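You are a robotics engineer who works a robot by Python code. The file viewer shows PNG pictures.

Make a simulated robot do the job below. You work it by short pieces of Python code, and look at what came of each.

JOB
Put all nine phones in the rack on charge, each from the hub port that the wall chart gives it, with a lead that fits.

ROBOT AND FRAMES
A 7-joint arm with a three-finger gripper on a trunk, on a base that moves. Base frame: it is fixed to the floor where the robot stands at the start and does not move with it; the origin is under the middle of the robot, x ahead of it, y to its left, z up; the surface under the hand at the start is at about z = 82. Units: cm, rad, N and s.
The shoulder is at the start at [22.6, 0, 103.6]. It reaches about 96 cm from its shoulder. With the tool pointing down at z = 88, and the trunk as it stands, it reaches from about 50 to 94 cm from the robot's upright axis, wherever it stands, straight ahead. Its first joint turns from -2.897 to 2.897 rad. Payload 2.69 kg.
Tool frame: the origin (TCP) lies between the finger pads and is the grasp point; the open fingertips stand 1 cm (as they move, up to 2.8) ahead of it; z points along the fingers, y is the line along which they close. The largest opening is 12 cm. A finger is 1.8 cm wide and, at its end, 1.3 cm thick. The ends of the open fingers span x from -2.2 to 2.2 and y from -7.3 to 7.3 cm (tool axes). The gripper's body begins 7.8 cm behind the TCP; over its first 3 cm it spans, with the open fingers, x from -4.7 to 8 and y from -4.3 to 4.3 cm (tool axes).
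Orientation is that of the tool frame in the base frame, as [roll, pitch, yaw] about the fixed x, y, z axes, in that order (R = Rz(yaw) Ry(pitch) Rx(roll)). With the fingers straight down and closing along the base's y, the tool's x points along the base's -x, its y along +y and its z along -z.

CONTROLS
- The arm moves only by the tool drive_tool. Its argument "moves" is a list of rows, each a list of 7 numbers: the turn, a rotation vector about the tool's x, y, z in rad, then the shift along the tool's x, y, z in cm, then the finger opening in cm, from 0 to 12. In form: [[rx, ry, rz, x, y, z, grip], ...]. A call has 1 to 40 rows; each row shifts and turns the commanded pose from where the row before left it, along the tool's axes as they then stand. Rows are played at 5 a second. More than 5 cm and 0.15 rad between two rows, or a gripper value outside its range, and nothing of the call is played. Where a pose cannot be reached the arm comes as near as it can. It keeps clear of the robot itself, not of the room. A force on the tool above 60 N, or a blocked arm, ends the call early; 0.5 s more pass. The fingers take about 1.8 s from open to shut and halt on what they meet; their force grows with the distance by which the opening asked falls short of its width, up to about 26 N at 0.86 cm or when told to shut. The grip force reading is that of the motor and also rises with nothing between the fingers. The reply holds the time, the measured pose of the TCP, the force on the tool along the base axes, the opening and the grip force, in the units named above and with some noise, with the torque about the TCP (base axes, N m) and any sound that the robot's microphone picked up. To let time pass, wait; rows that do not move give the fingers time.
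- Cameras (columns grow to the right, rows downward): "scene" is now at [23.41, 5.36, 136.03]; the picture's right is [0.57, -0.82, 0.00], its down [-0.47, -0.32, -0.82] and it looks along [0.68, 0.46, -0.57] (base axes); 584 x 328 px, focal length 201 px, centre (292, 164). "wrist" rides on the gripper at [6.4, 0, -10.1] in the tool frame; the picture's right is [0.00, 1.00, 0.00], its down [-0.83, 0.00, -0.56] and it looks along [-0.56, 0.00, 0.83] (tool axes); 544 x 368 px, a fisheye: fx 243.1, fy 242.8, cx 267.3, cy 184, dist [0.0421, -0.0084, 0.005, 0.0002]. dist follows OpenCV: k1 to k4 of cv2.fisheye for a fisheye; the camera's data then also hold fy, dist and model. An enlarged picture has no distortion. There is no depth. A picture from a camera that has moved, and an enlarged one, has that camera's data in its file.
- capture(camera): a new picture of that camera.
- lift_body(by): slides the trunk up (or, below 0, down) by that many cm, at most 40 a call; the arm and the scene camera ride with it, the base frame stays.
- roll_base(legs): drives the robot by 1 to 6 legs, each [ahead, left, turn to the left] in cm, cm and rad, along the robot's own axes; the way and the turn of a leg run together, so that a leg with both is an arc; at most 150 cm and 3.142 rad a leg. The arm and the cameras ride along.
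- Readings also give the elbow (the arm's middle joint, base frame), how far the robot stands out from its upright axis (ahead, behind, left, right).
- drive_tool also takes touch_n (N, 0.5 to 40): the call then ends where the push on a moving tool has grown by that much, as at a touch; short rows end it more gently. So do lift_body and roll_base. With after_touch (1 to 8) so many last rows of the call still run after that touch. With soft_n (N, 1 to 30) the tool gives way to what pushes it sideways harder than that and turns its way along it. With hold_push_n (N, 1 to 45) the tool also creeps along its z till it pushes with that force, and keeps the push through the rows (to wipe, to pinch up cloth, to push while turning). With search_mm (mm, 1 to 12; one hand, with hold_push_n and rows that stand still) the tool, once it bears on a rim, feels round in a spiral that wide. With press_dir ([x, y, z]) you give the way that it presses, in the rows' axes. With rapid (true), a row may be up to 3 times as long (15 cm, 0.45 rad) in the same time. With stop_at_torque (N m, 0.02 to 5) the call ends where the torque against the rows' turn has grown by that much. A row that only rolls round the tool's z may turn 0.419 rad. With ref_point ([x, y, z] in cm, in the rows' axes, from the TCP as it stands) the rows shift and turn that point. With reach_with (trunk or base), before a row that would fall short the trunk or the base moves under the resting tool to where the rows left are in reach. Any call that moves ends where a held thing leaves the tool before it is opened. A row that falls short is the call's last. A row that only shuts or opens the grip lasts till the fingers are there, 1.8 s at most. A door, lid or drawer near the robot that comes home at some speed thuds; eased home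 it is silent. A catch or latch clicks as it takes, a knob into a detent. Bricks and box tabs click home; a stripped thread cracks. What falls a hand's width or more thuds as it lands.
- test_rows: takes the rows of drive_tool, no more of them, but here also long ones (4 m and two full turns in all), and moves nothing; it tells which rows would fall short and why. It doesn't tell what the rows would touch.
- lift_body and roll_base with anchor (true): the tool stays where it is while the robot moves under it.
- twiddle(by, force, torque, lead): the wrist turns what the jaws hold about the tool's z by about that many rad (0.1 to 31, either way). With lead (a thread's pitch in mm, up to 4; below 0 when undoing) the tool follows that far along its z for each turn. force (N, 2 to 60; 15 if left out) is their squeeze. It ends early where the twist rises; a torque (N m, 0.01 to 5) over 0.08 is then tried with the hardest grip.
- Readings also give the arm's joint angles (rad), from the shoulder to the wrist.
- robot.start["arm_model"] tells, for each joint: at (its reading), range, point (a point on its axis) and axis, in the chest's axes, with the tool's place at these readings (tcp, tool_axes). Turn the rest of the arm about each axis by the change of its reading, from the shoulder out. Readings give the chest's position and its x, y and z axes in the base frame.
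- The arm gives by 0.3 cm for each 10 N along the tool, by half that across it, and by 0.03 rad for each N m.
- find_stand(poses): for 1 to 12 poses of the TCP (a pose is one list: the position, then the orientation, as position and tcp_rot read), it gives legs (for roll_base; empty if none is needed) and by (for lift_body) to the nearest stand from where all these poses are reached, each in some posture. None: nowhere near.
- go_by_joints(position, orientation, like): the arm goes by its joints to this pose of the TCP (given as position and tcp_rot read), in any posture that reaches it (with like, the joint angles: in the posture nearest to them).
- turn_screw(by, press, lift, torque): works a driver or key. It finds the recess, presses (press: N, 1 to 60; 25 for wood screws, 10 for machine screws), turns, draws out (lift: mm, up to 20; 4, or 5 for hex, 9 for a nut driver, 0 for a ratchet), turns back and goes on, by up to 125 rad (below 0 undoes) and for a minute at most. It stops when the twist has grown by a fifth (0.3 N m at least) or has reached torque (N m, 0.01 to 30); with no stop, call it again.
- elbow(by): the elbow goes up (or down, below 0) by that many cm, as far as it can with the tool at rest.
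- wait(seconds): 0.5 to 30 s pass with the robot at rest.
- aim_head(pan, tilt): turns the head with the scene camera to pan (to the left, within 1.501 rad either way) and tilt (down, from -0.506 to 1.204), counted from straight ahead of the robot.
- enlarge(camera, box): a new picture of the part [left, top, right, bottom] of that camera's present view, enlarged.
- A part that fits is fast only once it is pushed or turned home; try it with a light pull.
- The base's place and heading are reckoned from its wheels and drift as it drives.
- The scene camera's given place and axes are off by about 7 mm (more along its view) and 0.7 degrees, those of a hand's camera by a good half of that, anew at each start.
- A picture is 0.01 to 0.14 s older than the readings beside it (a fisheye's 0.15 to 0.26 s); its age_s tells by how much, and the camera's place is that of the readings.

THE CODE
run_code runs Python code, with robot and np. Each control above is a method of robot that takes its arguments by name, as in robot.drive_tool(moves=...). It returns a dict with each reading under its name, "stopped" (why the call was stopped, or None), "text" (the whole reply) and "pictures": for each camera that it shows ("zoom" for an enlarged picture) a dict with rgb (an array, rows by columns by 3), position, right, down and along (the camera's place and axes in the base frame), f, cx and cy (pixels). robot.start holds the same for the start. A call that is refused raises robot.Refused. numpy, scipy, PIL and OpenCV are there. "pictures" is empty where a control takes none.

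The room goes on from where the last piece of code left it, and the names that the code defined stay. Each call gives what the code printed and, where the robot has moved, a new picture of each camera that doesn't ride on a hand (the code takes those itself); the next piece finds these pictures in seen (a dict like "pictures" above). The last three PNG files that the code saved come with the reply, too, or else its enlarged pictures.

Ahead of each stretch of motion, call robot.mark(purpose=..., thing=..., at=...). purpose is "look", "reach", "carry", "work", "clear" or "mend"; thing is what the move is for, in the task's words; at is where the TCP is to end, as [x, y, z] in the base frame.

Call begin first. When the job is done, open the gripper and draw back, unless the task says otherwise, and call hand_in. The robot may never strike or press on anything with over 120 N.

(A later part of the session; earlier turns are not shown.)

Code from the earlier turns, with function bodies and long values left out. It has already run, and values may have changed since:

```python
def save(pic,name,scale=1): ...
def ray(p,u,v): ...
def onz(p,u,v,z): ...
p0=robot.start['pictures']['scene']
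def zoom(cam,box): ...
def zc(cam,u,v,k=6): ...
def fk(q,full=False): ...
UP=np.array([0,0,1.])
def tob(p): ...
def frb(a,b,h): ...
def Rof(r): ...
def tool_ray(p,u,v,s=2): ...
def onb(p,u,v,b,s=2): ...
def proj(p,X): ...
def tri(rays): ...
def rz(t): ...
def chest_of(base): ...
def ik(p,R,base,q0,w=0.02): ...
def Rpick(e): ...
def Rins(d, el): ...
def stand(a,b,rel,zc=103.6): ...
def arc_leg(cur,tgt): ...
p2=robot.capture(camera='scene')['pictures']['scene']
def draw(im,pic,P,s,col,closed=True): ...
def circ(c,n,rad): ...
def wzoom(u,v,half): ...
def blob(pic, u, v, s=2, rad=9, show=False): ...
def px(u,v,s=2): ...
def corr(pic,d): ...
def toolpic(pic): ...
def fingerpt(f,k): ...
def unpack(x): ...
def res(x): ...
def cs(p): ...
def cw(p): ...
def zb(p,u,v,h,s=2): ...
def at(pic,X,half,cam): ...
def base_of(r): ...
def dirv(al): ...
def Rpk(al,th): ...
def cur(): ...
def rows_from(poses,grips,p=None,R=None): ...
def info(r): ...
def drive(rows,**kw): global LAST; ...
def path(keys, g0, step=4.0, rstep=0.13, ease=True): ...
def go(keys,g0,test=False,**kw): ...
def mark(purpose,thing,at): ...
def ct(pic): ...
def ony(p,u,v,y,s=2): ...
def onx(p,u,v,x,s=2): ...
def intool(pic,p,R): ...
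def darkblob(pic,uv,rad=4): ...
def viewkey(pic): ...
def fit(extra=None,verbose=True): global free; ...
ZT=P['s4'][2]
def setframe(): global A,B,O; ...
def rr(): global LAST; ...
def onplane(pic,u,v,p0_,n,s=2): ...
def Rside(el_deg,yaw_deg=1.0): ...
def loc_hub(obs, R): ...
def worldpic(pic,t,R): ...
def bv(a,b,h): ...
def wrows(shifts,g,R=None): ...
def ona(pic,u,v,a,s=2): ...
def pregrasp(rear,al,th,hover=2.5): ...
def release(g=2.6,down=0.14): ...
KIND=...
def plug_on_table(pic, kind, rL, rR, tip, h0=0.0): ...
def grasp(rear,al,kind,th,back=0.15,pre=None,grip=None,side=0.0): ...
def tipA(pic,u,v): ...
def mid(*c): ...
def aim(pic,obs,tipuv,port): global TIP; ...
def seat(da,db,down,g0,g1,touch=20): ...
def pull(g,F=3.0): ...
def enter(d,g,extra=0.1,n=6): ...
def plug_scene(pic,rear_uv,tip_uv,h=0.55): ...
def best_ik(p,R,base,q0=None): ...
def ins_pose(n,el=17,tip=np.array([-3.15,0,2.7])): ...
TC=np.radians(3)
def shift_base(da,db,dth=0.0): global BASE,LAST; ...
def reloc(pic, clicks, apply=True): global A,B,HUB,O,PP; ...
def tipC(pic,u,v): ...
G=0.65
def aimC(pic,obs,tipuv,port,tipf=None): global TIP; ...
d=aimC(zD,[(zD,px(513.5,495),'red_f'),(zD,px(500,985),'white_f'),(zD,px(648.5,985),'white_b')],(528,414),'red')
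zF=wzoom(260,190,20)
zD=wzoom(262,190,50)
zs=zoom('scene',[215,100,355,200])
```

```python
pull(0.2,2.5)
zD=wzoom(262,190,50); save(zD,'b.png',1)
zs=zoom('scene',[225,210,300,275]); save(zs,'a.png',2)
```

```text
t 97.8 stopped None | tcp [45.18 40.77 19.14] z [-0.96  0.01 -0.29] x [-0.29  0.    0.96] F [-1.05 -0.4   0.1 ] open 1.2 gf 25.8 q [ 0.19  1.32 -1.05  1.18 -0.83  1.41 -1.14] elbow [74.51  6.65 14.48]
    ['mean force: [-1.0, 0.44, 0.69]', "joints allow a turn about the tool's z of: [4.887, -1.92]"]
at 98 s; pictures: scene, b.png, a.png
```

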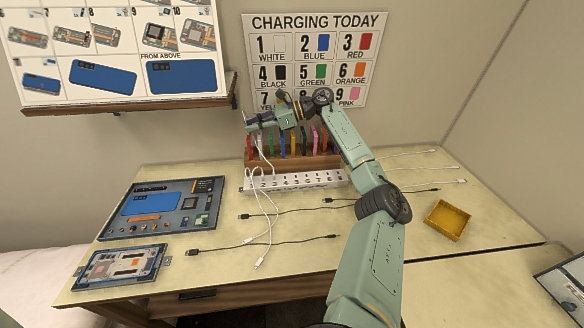

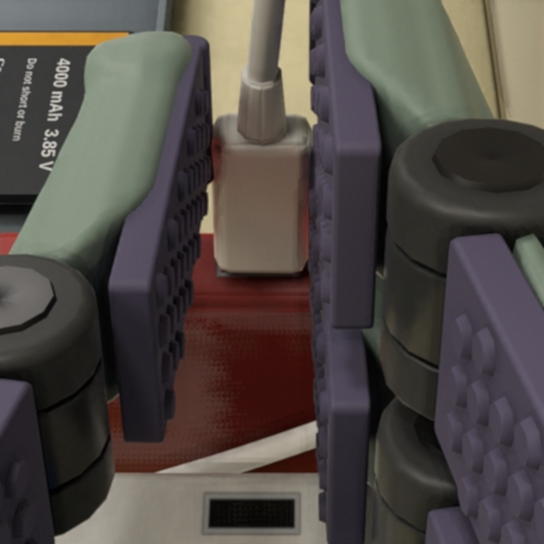

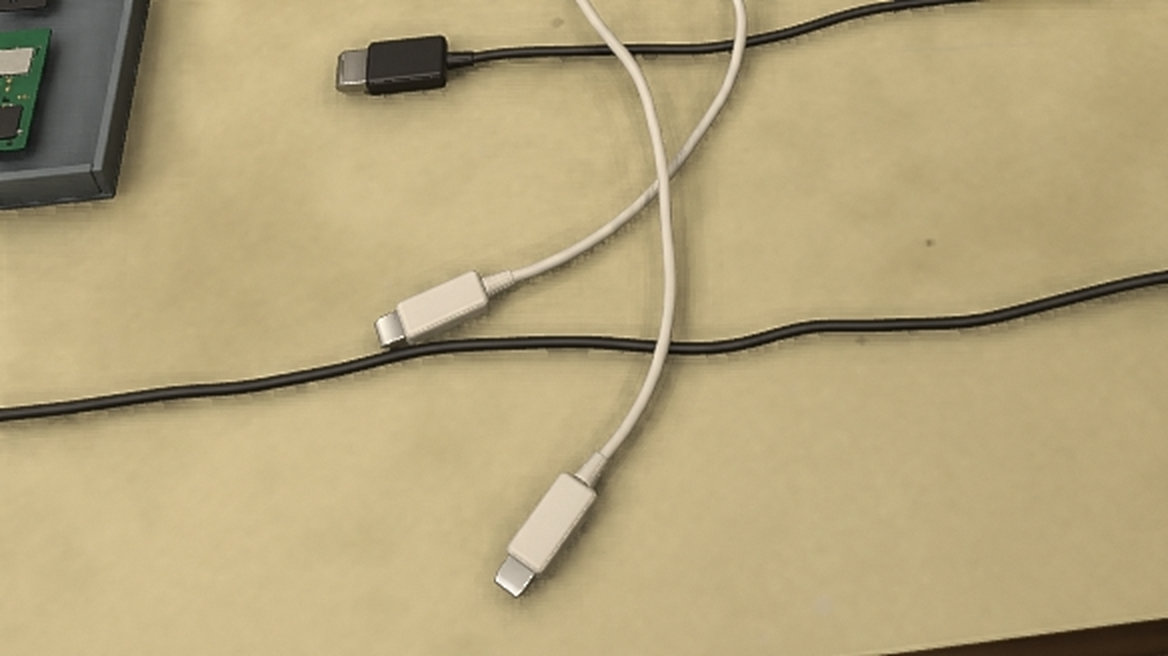

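```python
r=drive(wrows([(0,0,0.15),(0,0,0),(0,0,0),(0,0,0)],0.2)); zD=wzoom(262,190,50); save(zD,'b.png',1)
release(2.0,0.17)
X,e=tri([ray(cs(p2),*px(445,235)),ray(cs(p0),*px(409,203))]); print('shelf corner',tob(X),e)
print('shelf back',onb(cs(p2),468,157,47.1),'bracket',onb(cs(p2),468,233,47.1))
L3=plug_scene(zs,(483,285),(377,335)); L2=plug_scene(zs,(583,481),(505,589))
Sq=cs(zs)
def plugco(X,L): 
    d=X[:2]-L[0][:2]; e=np.array([np.cos(L[1]),np.sin(L[1])]); return np.array([d@e,d@np.array([-e[1],e[0]])])
print('K1 cable (s,l)',[plugco(zb(Sq,u,v,.17),L3) for u,v in [(100,402),(200,390),(290,377),(395,352),(450,345),(550,342),(660,348)]])
print('W2 cable',[plugco(zb(Sq,u,v,.3),L3) for u,v in [(668,230),(670,300),(660,360)]])
BOX={'shelf':((-20,24.0,31),(41.8,60,90)),'bracket':((37,40,21.5),(40.5,60,32)),'wall':((-50,47.0,-10),(200,60,200)),'rack':((40.4,35.8,0),(75.6,45,7.6)),'phones':((42.3,36.7,0),(73.8,44.1,15.8)),'hub':((40.2,27.2,0),(75.8,32.9,3.42)),'table':((0,0,-5),(125,47,0)),'tray':((93.5,3,0),(109.5,17,2.6)),'parts':((0,15,0),(35,39,2.2)),'jig':((2,2,0),(21.5,13,2)),'rwall':((124,-60,-10),(200,60,200))}
def tool_pts():
    P=[]
    for x in (-2.2,2.2):
        for y in (0,2.3): P.append((x,y,2.75,0)); P.append((x,y+0.8,-2.5,0))
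    for x in (-.9,.9): P.append((x,-2.3,2.75,0)); P.append((x,-3.2,-2.5,0))
    for z_ in (-8,-10.8,-13.6):
        for x in (-2.6,2.6):
            for y in (-4.3,4.3): P.append((x,y,z_,0))
        for y in (-2.5,2.5): P.append((-4.7,y,z_,0))
    P+=[(7,0,-11,2.3),(0,0,-16,3.7),(0,0,-19,4.2),(0,0,-23.5,4.6)]
    return np.array(P)
TP=tool_pts()
def clearance(poses,show=3.0):
    out={}
    for i,(p,R) in enumerate(poses):
        W=np.array([tob(p+R@t[:3]) for t in TP])
        for n,(lo,hi) in BOX.items():
            dd=np.maximum(np.array(lo)-W,W-np.array(hi)); d=np.where((dd<0).all(1),dd.max(1),np.linalg.norm(np.clip(dd,0,None),axis=1))-TP[:,3]
            if d.min()<out.get(n,(99,))[0]: out[n]=(round(float(d.min()),1),i)
    print('clearance',{n:v for n,v in out.items() if v[0]<show},'of',len(poses)); return out
def go(keys,g0,test=False,**kw):
    poses,gr=path(keys,g0,**kw); rows=rows_from(poses,gr); c=clearance(poses)
    t=robot.test_rows(moves=rows[:40]); print(len(rows),'rows; test:',t['text'])
    if test: return rows
    if 'every row' not in t['text'] or min(v[0] for v in c.values())<0.05: raise RuntimeError('not run')
    for i in range(0,len(rows),40): r=drive(rows[i:i+40])
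    return r
```

```text
t 98.9 stopped None | tcp [45.3  40.81 19.17] z [-0.96  0.01 -0.29] x [-0.29  0.    0.96] F [-0.12  0.98 -2.3 ] open 1.2 gf 25.9 q [ 0.19  1.33 -1.05  1.18 -0.84  1.41 -1.14] elbow [74.28  6.86 14.4 ]
    ['mean force: [0.07, -0.16, -1.98]', "joints allow a turn about the tool's z of: [4.887, -1.92]"]
t 99.6 stopped None | tcp [45.21 40.61 18.98] z [-0.96  0.01 -0.29] x [-0.29  0.    0.96] F [ 0.5   0.53 -0.8 ] open 2.0 gf 0.0 q [ 0.2   1.32 -1.05  1.18 -0.84  1.41 -1.13] elbow [74.63  6.67 14.76]
    ["joints allow a turn about the tool's z of: [4.887, -1.92]"]
shelf corner [41.59 24.91 33.38] [0.191, 0.191]
shelf back [41.69 47.1  33.69] bracket [39.54 47.1  22.2 ]
rear [43.24 11.31  0.55] tip [40.4  10.29  0.4 ] len 3.01 az -160.2
rear [45.89  5.6   0.55] tip [43.93  3.26  0.4 ] len 3.05 az -129.9
K1 cable (s,l) [array([10.07, -1.64]), array([ 7.64, -0.77]), array([ 5.42, -0.04]), array([2.71, 0.56]), array([1.33, 1.04]), array([-1.11,  2.18]), array([-3.7 ,  3.68])]
W2 cable [array([-5.2 ,  0.63]), array([-4.45,  2.6 ]), array([-3.56,  4.06])]
at 100 s; pictures: scene, b.png
```

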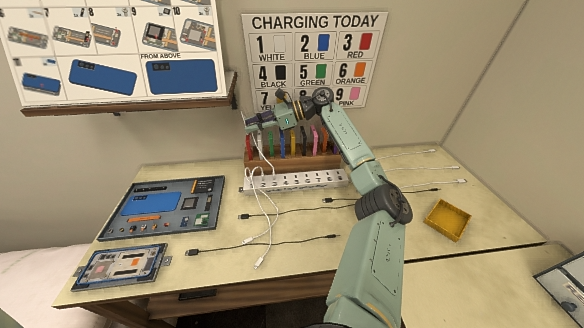

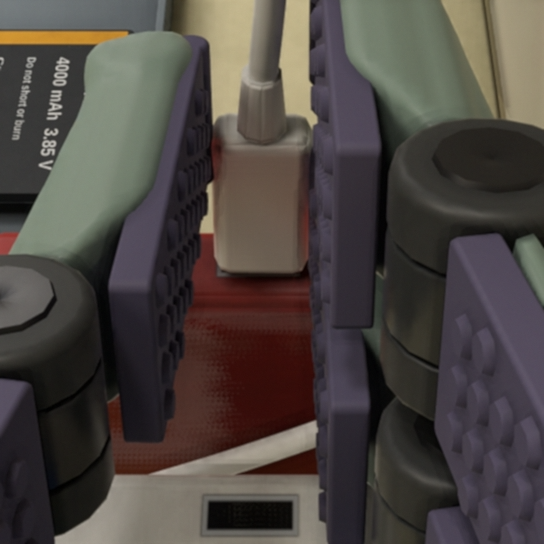

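```python
rear,al=L3; e=dirv(al); lf=dirv(al+np.pi/2); r0=frb(rear[0],rear[1],0)
Rg=Rpk(al,0); land=r0+5.6*e-2.9*lf
p,R=cur()
mark('reach','small plug of the lead from port 1, for the white phone',r0+2.8*UP)
keys=[(p-4.5*R[:,2]+0.5*UP,R,2.0),(frb(55,30,22.5),Rside(35),1.6),(frb(52,20,18),Rins(dirv(np.radians(145)),np.radians(75)),1.2),(frb(43,14,12),Rpk(np.radians(-105),0),0.8),(land+(2.7+2.0)*UP,Rg,0.7)]
r=go(keys,2.0,rstep=0.145); rr()
w=robot.capture(camera='wrist')['pictures']['wrist']; save(w,'a.png',2)
zs=zoom('scene',[215,100,355,200]); save(zs,'c.png',2)
```

```text
clearance {'wall': (2.0, 0), 'phones': (1.1, 0), 'table': (2.0, 27), 'parts': (1.1, 27)} of 28
28 rows; test: every row is in reach
t 105.5 stopped None | tcp [37.11 12.31  4.76] z [ 0. -0. -1.] x [0.94 0.34 0.  ] F [-0.05  0.09  0.1 ] open 0.85 gf 0.0 q [ 0.16  1.94 -1.55  2.23 -1.26  1.36  2.72] elbow [72.44  6.18 34.85]
    ["joints allow a turn about the tool's z of: [0.349, -5.76]"]
at 106 s; pictures: scene, a.png, c.png
```

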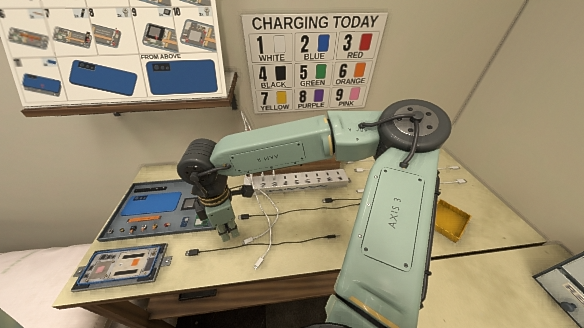

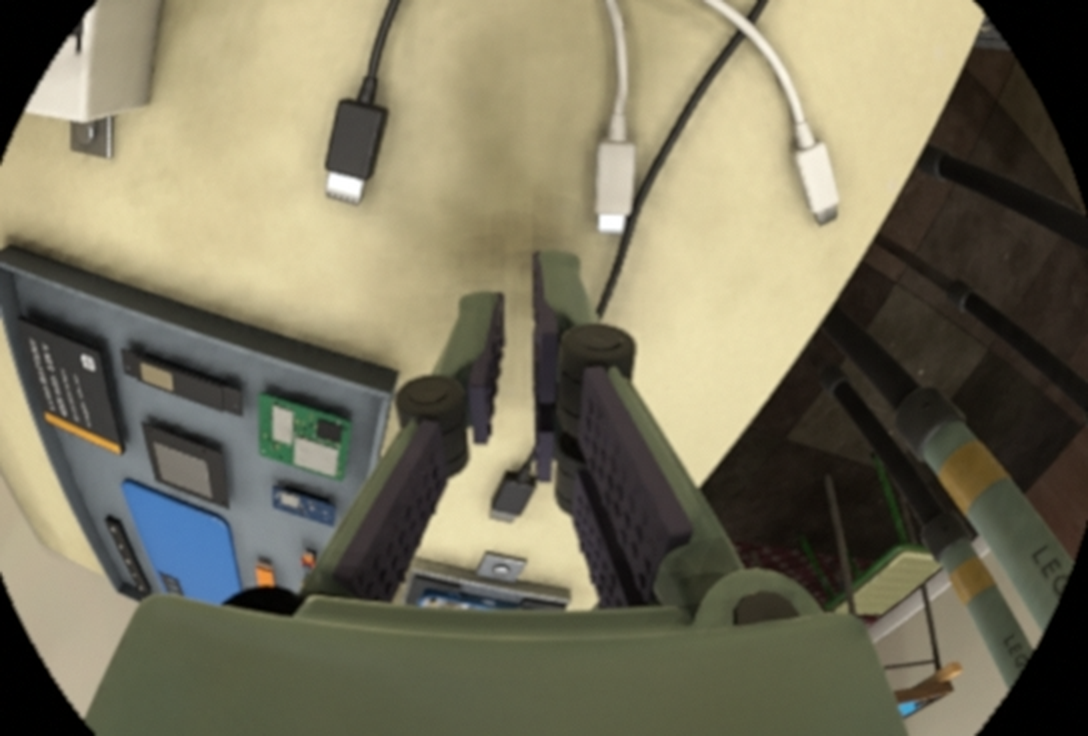

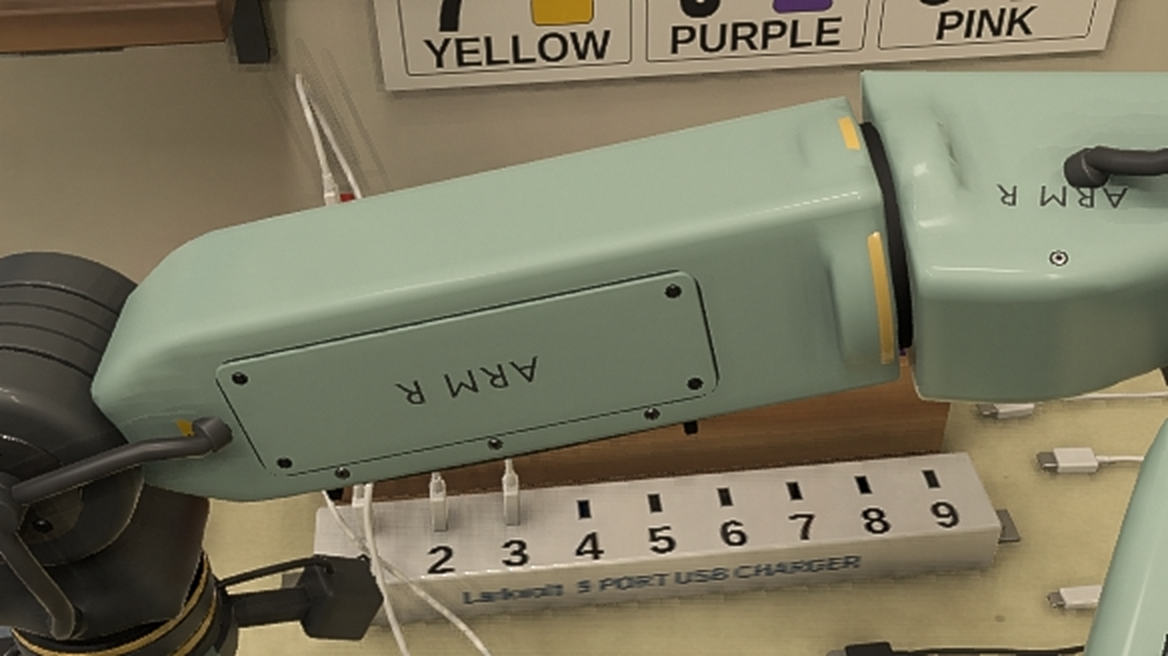

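```python
p,R=cur(); Wq=worldpic(w,p,R)
def tl(X): return R.T@(X-p)
print('tray corner',[tl(onz(Wq,*px(397,372),ZT+h)) for h in (0,1,2)],[tl(onz(Wq,*px(393,397),ZT+h)) for h in (1,2)])
print('cable',[tl(onz(Wq,*px(u,v),ZT+.17)) for u,v in [(630,230),(615,280),(602,315),(533,462)]])
zG=wzoom(308,85,40); save(zG,'b.png',2)
```

```text
tray corner [array([-3.36, -4.84,  4.76]), array([-2.68, -4.48,  3.76]), array([-1.99, -4.13,  2.77])] [array([-3.81, -4.83,  3.76]), array([-3.04, -4.45,  2.76])]
cable [array([2.27, 3.48, 4.64]), array([0.5 , 3.13, 4.64]), array([-0.83,  2.78,  4.64]), array([-7.92,  0.39,  4.62])]
at 106 s; pictures: b.png
```

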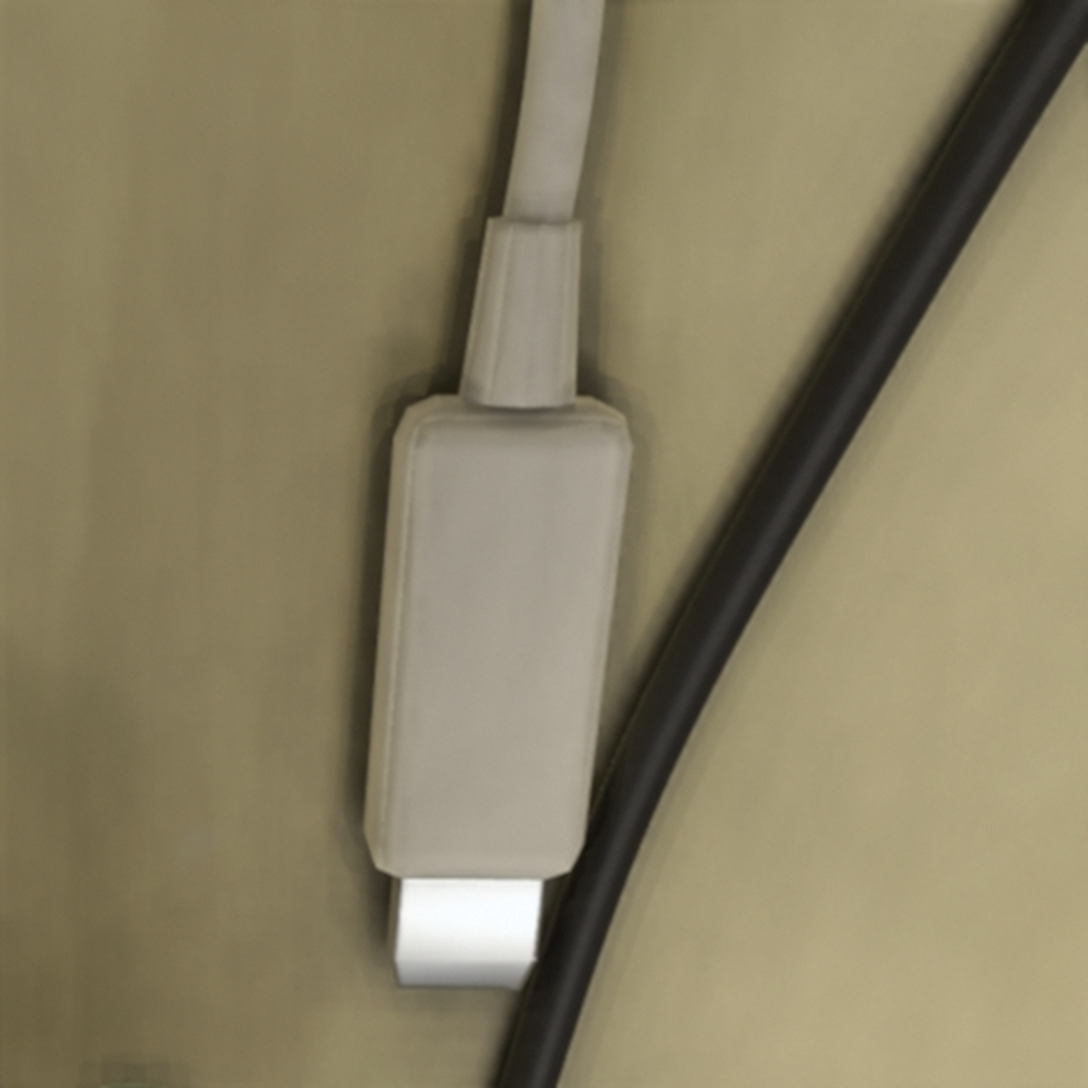

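```python
rear,al=plug_on_table(zG,'C',(394,438),(633,445),(462,986))
yy=tl(rear)[1]+0.03
rows=[[0,0,0,0,0,0.9,0.7],[0,0,0,0,0,0.6,0.7],[0,0,0,0,0,0.3,0.7]]+[[0,0,0,0,0,0.1,0.7]]*8+[[0,0,0,0,0,-0.14,0.7],[0,0,0,0,yy/3,-0.04,1.2],[0,0,0,0,yy/3,-0.04,1.9],[0,0,0,0,yy/3,0,1.9]]
r=drive(rows,touch_n=2.0,after_touch=4); rr()
w=robot.capture(camera='wrist')['pictures']['wrist']; save(w,'a.png',2)
zG=wzoom(262,100,50); save(zG,'b.png',2)
```

```text
width 1.19 length 2.86 rear [42.84 11.35  0.  ] azimuth -159.7 in tool [5.05 2.82 4.81]
t 110.3 stopped None | tcp [38.03  9.57  3.07] z [ 0. -0. -1.] x [0.94 0.34 0.  ] F [-0.    0.58  0.9 ] open 1.9 gf 0.1 q [ 0.2   1.94 -1.57  2.33 -1.3   1.32  2.78] elbow [72.95  5.71 34.45]
    ["joints allow a turn about the tool's z of: [0.175, -5.76]", 'a touch in row 9; it went on from row 12']
at 111 s; pictures: scene, a.png, b.png
```

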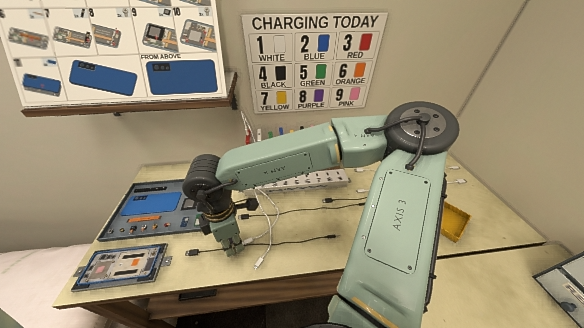

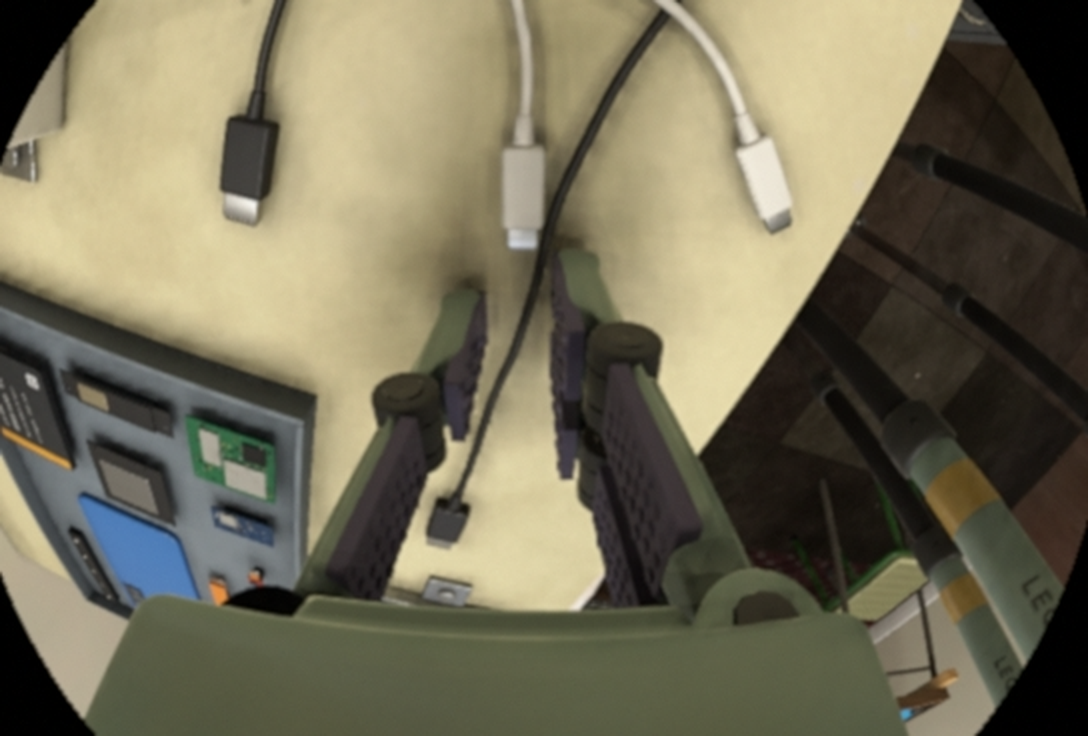

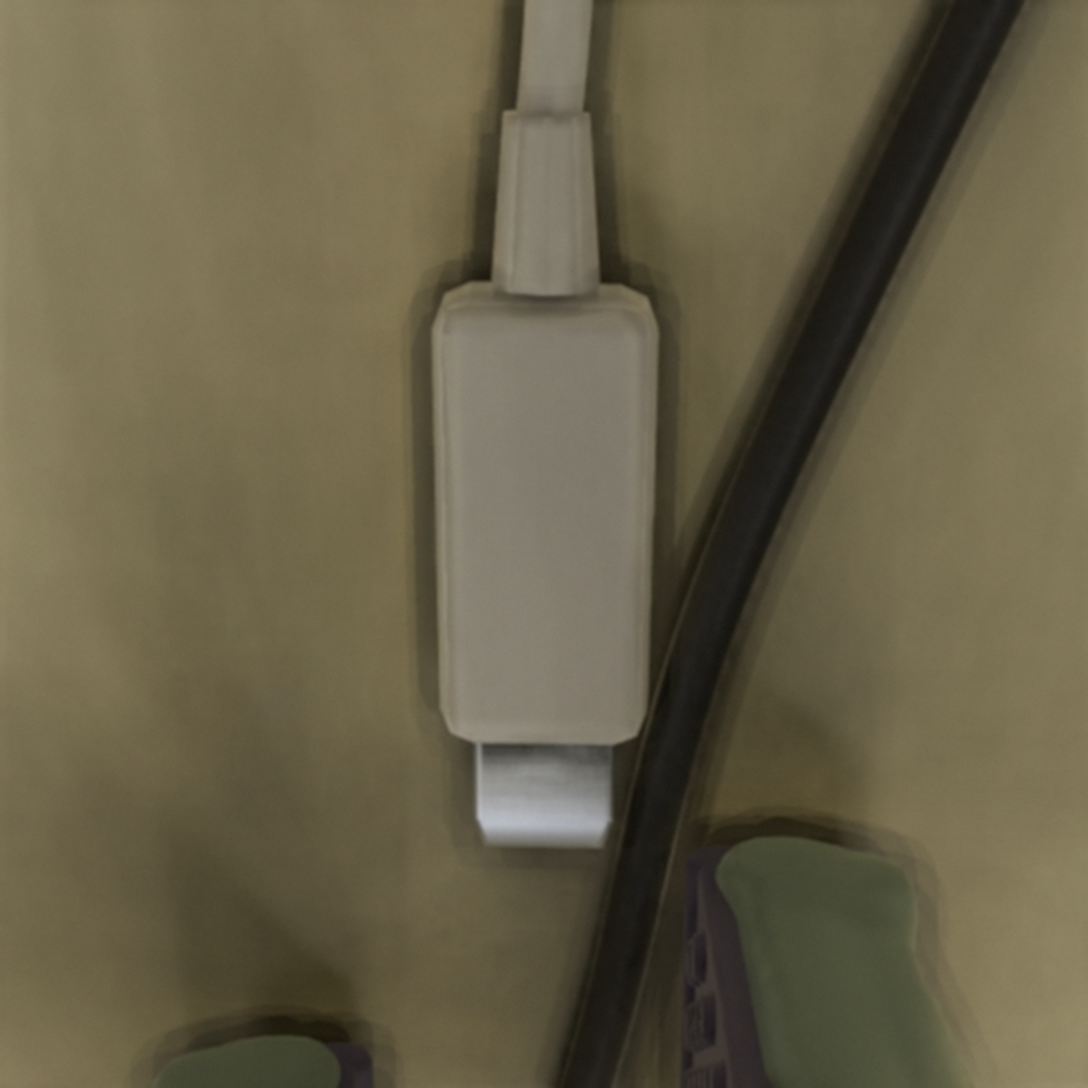

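```python
p,R=cur(); Wq=worldpic(w,p,R)
print('cable',[tl(onz(Wq,*px(u,v),ZT+.17)) for u,v in [(600,110),(550,225),(533,290),(510,350),(490,405)]],'W2 tip',tl(onz(Wq,*px(772,228),ZT+.3)))
rear,al=plug_on_table(zG,'C',(433,326),(658,328),(545,847))
mark('mend','black lead lying against the plug to be gripped',p+R@[0,4.0,0.3])
rows=[[0,0,0,0,0.1,0.12,1.9]]+[[0,0,0,0,0,0.08,1.9]]*7+[[0,0,0,0,0.8,-0.03,1.9],[0,0,0,0,1.3,0,1.9],[0,0,0,0,1.3,0,1.9],[0,0,0,0,0.6,0,1.9]]
r=drive(rows,touch_n=1.5,after_touch=4); rr()
w=robot.capture(camera='wrist')['pictures']['wrist']; save(w,'a.png',2)
```

```text
cable [array([6.12, 2.12, 2.92]), array([2.91, 0.87, 2.91]), array([0.89, 0.4 , 2.91]), array([-1.21, -0.33,  2.9 ]), array([-3.44, -1.08,  2.89])] W2 tip [3.18 7.43 2.81]
width 1.15 length 2.88 rear [42.88 11.13  0.  ] azimuth -160.8 in tool [5.1  0.16 3.08]
t 113.6 stopped None | tcp [39.55  5.91  2.91] z [-0.  0. -1.] x [ 0.94  0.34 -0.  ] F [-0.22  1.15  3.  ] open 1.96 gf 0.1 q [ 0.26  1.95 -1.54  2.46 -1.3   1.3   2.85] elbow [74.4   4.49 35.32]
    ["joints allow a turn about the tool's z of: [0.175, -5.934]", 'a touch in row 6; it went on from row 9']
at 114 s; pictures: scene, a.png
```

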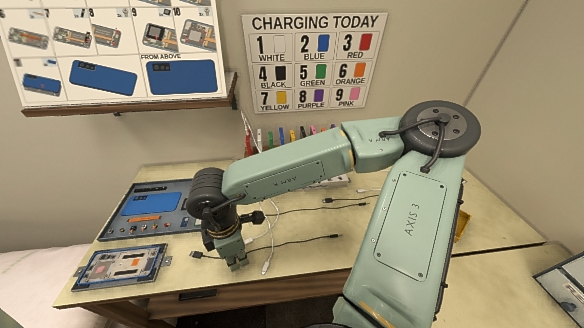

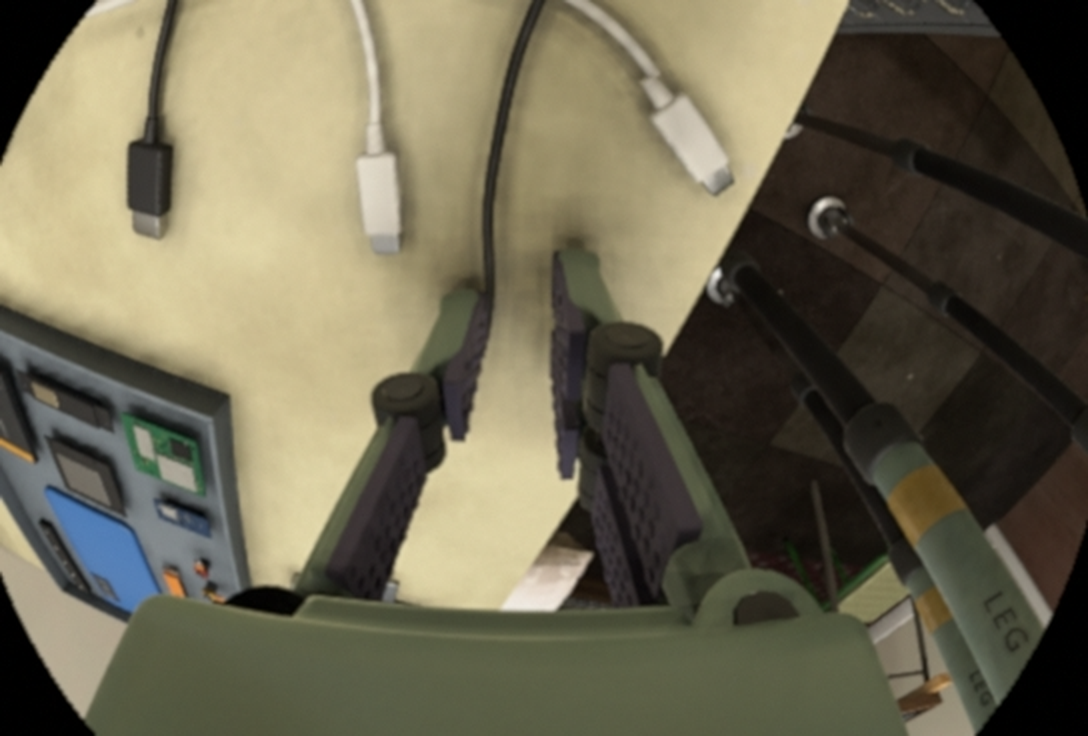

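```python
zG=wzoom(191,98,40); save(zG,'b.png',2)
p,R=cur(); Wq=worldpic(w,p,R)
print('cable',[tl(onz(Wq,*px(u,v),ZT+.17)) for u,v in [(515,55),(497,130),(489,200),(489,280)]],'W2 tip',tob(onz(Wq,*px(722,186),ZT+.3)),'edge',tob(onz(Wq,*px(760,187),ZT)))
```

```text
cable [array([ 7.51, -0.05,  2.74]), array([ 5.57, -0.53,  2.74]), array([ 3.68, -0.79,  2.74]), array([ 1.29, -0.88,  2.74])] W2 tip [45.51  2.14  0.3 ] edge [45.97  0.93  0.  ]
at 116 s; pictures: b.png
```

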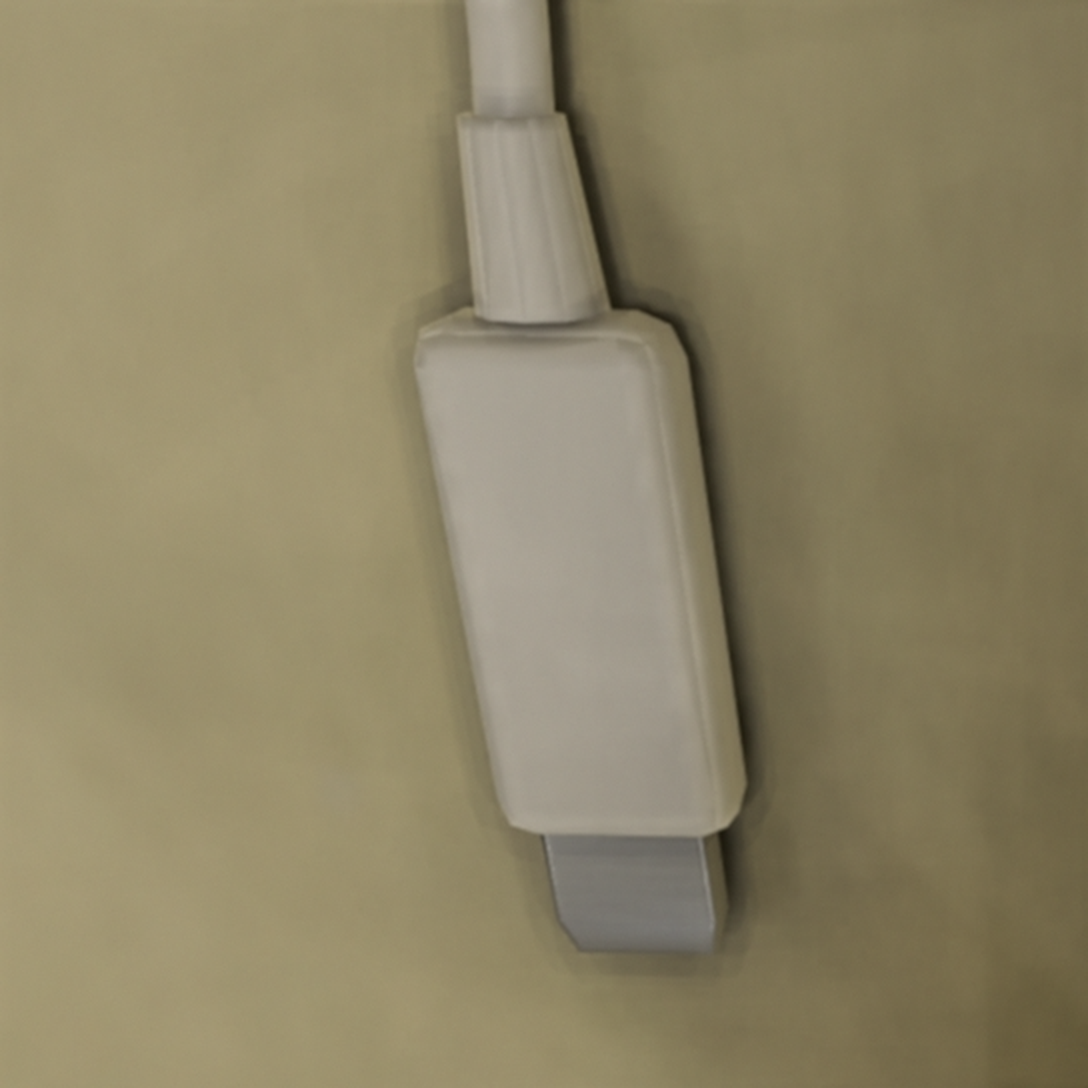

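```python
rear,al=plug_on_table(zG,'C',(415,360),(664,362),(645,951))
def grasp(rear,al,kind,th,back=0.15,pre=None,grip=None,side=0.0,via=[]):
    k=KIND[kind]; p,R=cur(); Rg=Rpk(al,th); pre=pre or k['w']+0.7; grip=grip if grip is not None else k['w']-0.55
    F=rear+2.17*np.sin(th)*UP-back*dirv(al)+side*Rg[:,1]; pg=F-2.75*Rg[:,2]
    dz=(p-pg)[2]; poses=list(via)+[(pg+max(1.2,dz*0.6)*UP,Rg),(pg+0.7*UP,Rg),(pg+0.3*UP,Rg)]+[(pg+(0.3-0.11*i)*UP,Rg) for i in range(1,9)]
    rows=rows_from(poses,[pre]*len(poses))+[[0,0,0,0,0,0.0,(pre+grip)/2],[0,0,0,0,0,0.05,grip],[0,0,0,0,0,0,grip],[0,0,0,0,0,0,grip]]
    r=drive(rows,touch_n=2.0,after_touch=4); rr(); return r
p,R=cur(); mark('reach','small plug of the lead from port 1, for the white phone',rear+2.8*UP)
pg,Rg=pregrasp(tob(rear),al,TC,1.6)
r=drive(rows_from([(p+0.9*UP+0.15*R[:,1],R),(0.7*p+0.3*pg+1.4*UP,R),(0.2*p+0.8*pg+0.4*UP,Rg),(pg,Rg)],[1.8]*4))
r=grasp(rear,al,'C',TC,back=0.15,pre=1.8,grip=0.65)
zC=wzoom(262,180,50); save(zC,'a.png',2)
```

```text
width 1.11 length 2.84 rear [43.08 11.11  0.  ] azimuth -161.1 in tool [ 5.08 -3.71  2.91]
t 117.3 stopped None | tcp [43.22 11.11  4.38] z [-0.05 -0.02 -1.  ] x [ 0.94  0.33 -0.05] F [-0.34 -0.21  0.  ] open 1.81 gf 0.0 q [ 0.41  1.91 -1.51  2.34 -1.26  1.33  2.6 ] elbow [78.49  1.22 33.85]
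    ["joints allow a turn about the tool's z of: [0.524, -5.585]"]
t 120.6 stopped None | tcp [43.37 11.14  3.41] z [-0.05 -0.02 -1.  ] x [ 0.94  0.33 -0.05] F [ 0.22  0.02 -1.  ] open 0.62 gf 0.0 q [ 0.4   1.89 -1.54  2.35 -1.29  1.33  2.61] elbow [78.52  1.46 33.2 ]
    ['mean force: [0.09, -0.2, 0.06]', "joints allow a turn about the tool's z of: [0.349, -5.585]", 'a touch in row 7; it went on from row 12']
at 121 s; pictures: scene, a.png
```

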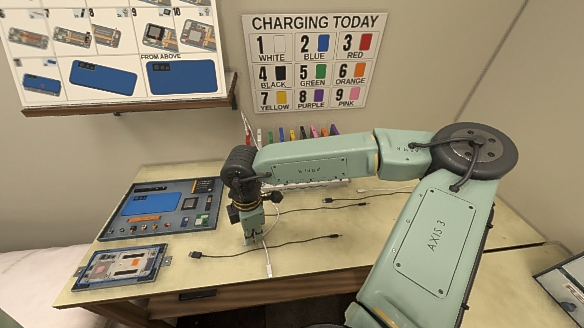

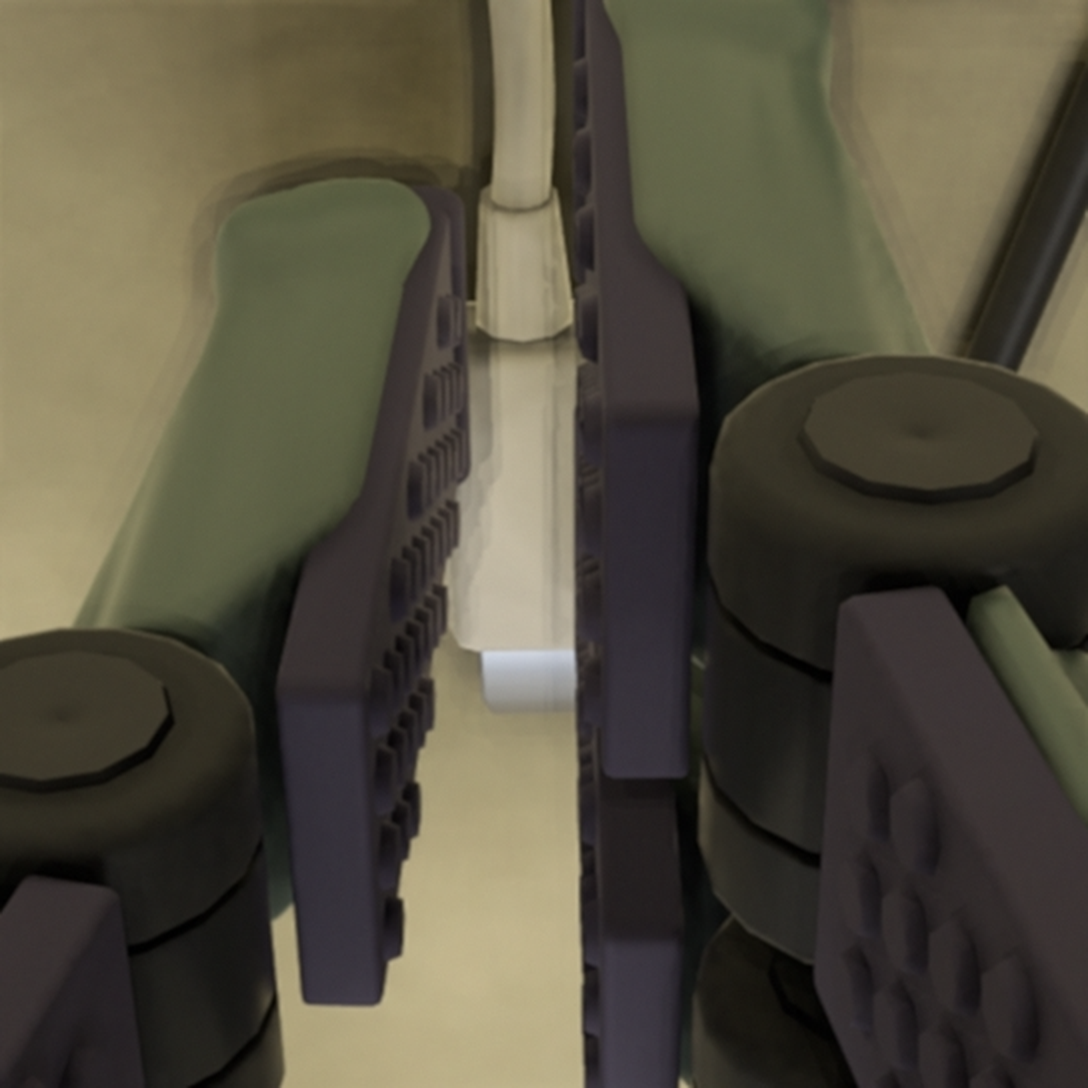

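```python
w=robot.capture(camera='wrist')['pictures']['wrist']; save(w,'a.png',2)
zs=zoom('scene',[225,220,305,290]); save(zs,'b.png',2)
zG=wzoom(290,100,70); save(zG,'c.png',2)
```

```text
at 121 s; pictures: a.png, b.png, c.png
```

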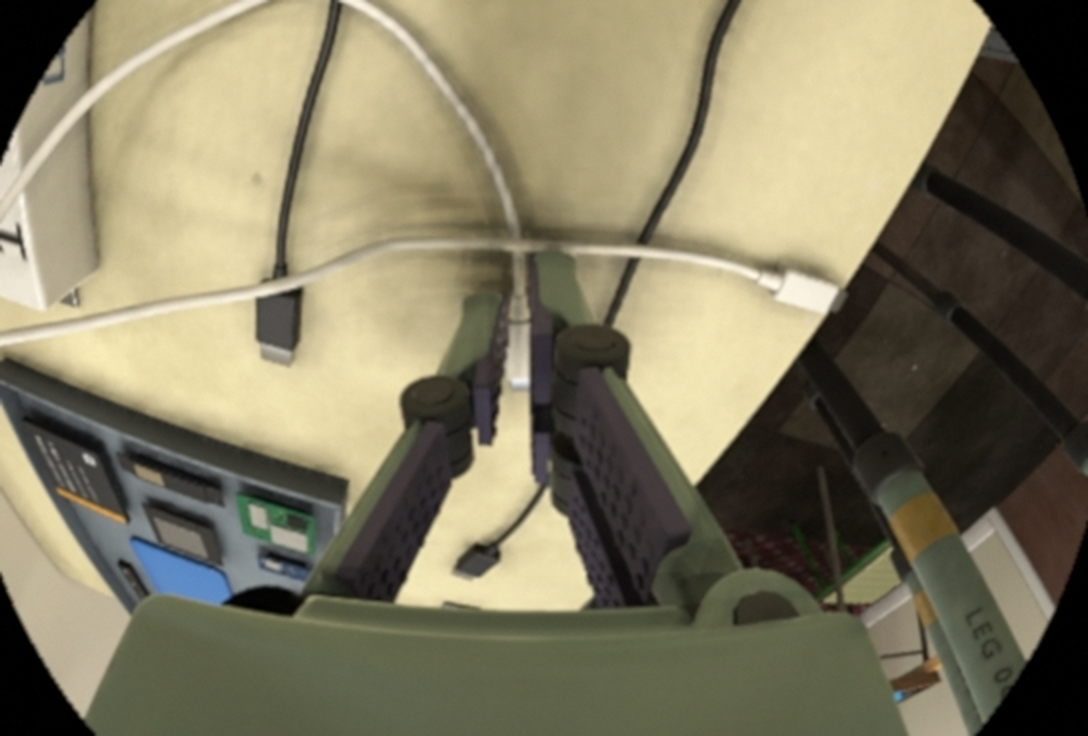

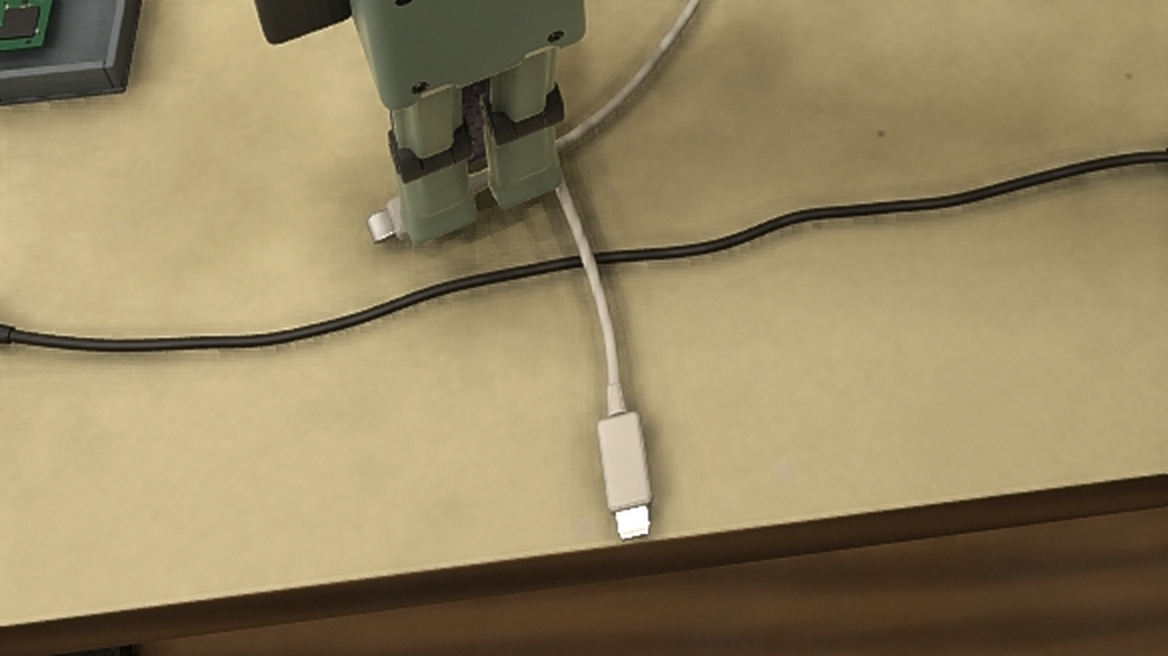

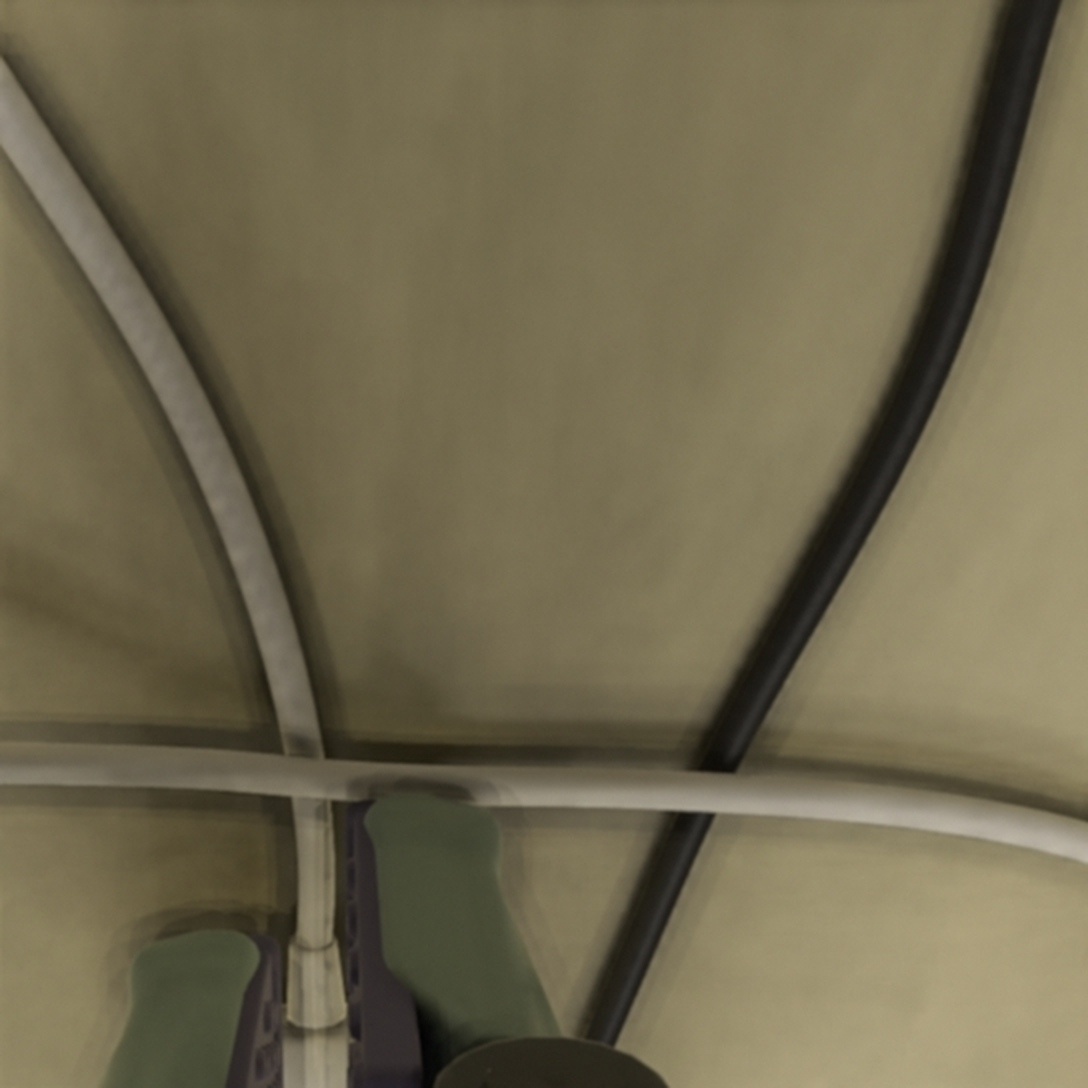

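```python
p,R=cur(); Wq=worldpic(zC,p,R)
tipw=onz(Wq,*px(545,712),ZT+.4); rel=onz(Wq,*px(524,340),ZT+.55); print(tl(tipw),tl(rel), 'W2 cable',tl(onz(worldpic(zG,p,R),*px(320,778),ZT+.52)))
mark('mend','small plug of the lead from port 1',p-0.55*UP)
dx=tl(rel)[0]+0.17-0.03
rows=[[0,0,-0.03,-0.4,0,-0.25,1.3],[0,0,0,-0.6,0.04,0,1.8],[0,0,0,0,0,0,1.8],[0,0,0,0,0,0.35,1.8]]+[[0,0,0,0,0,0.11,1.8]]*9+[[0,0,0,0.5,0,-0.06,1.8],[0,0,0,0.5+dx,0,-0.02,1.8],[0,0,0,0,0,0.02,1.2],[0,0,0,0,0,0.06,0.65],[0,0,0,0,0,0,0.65],[0,0,0,0,0,0,0.65]]
r=drive(rows,touch_n=2.0,after_touch=6); rr()
zC=wzoom(262,180,50); save(zC,'a.png',2)
w=robot.capture(camera='wrist')['pictures']['wrist']; save(w,'b.png',2)
```

```text
[-3.08  0.09  3.18] [-0.16  0.01  2.88] W2 cable [2.33 0.08 2.77]
t 124.3 stopped None | tcp [43.37 11.05  3.55] z [-0.05 -0.02 -1.  ] x [ 0.93  0.35 -0.05] F [ 0.57  0.22 -0.1 ] open 0.56 gf 0.0 q [ 0.4   1.89 -1.53  2.35 -1.29  1.33  2.58] elbow [78.51  1.32 33.06]
    ['mean force: [-0.23, 0.14, -0.21]', "joints allow a turn about the tool's z of: [0.524, -5.585]", 'a touch in row 6; it went on from row 14']
at 125 s; pictures: scene, a.png, b.png
```

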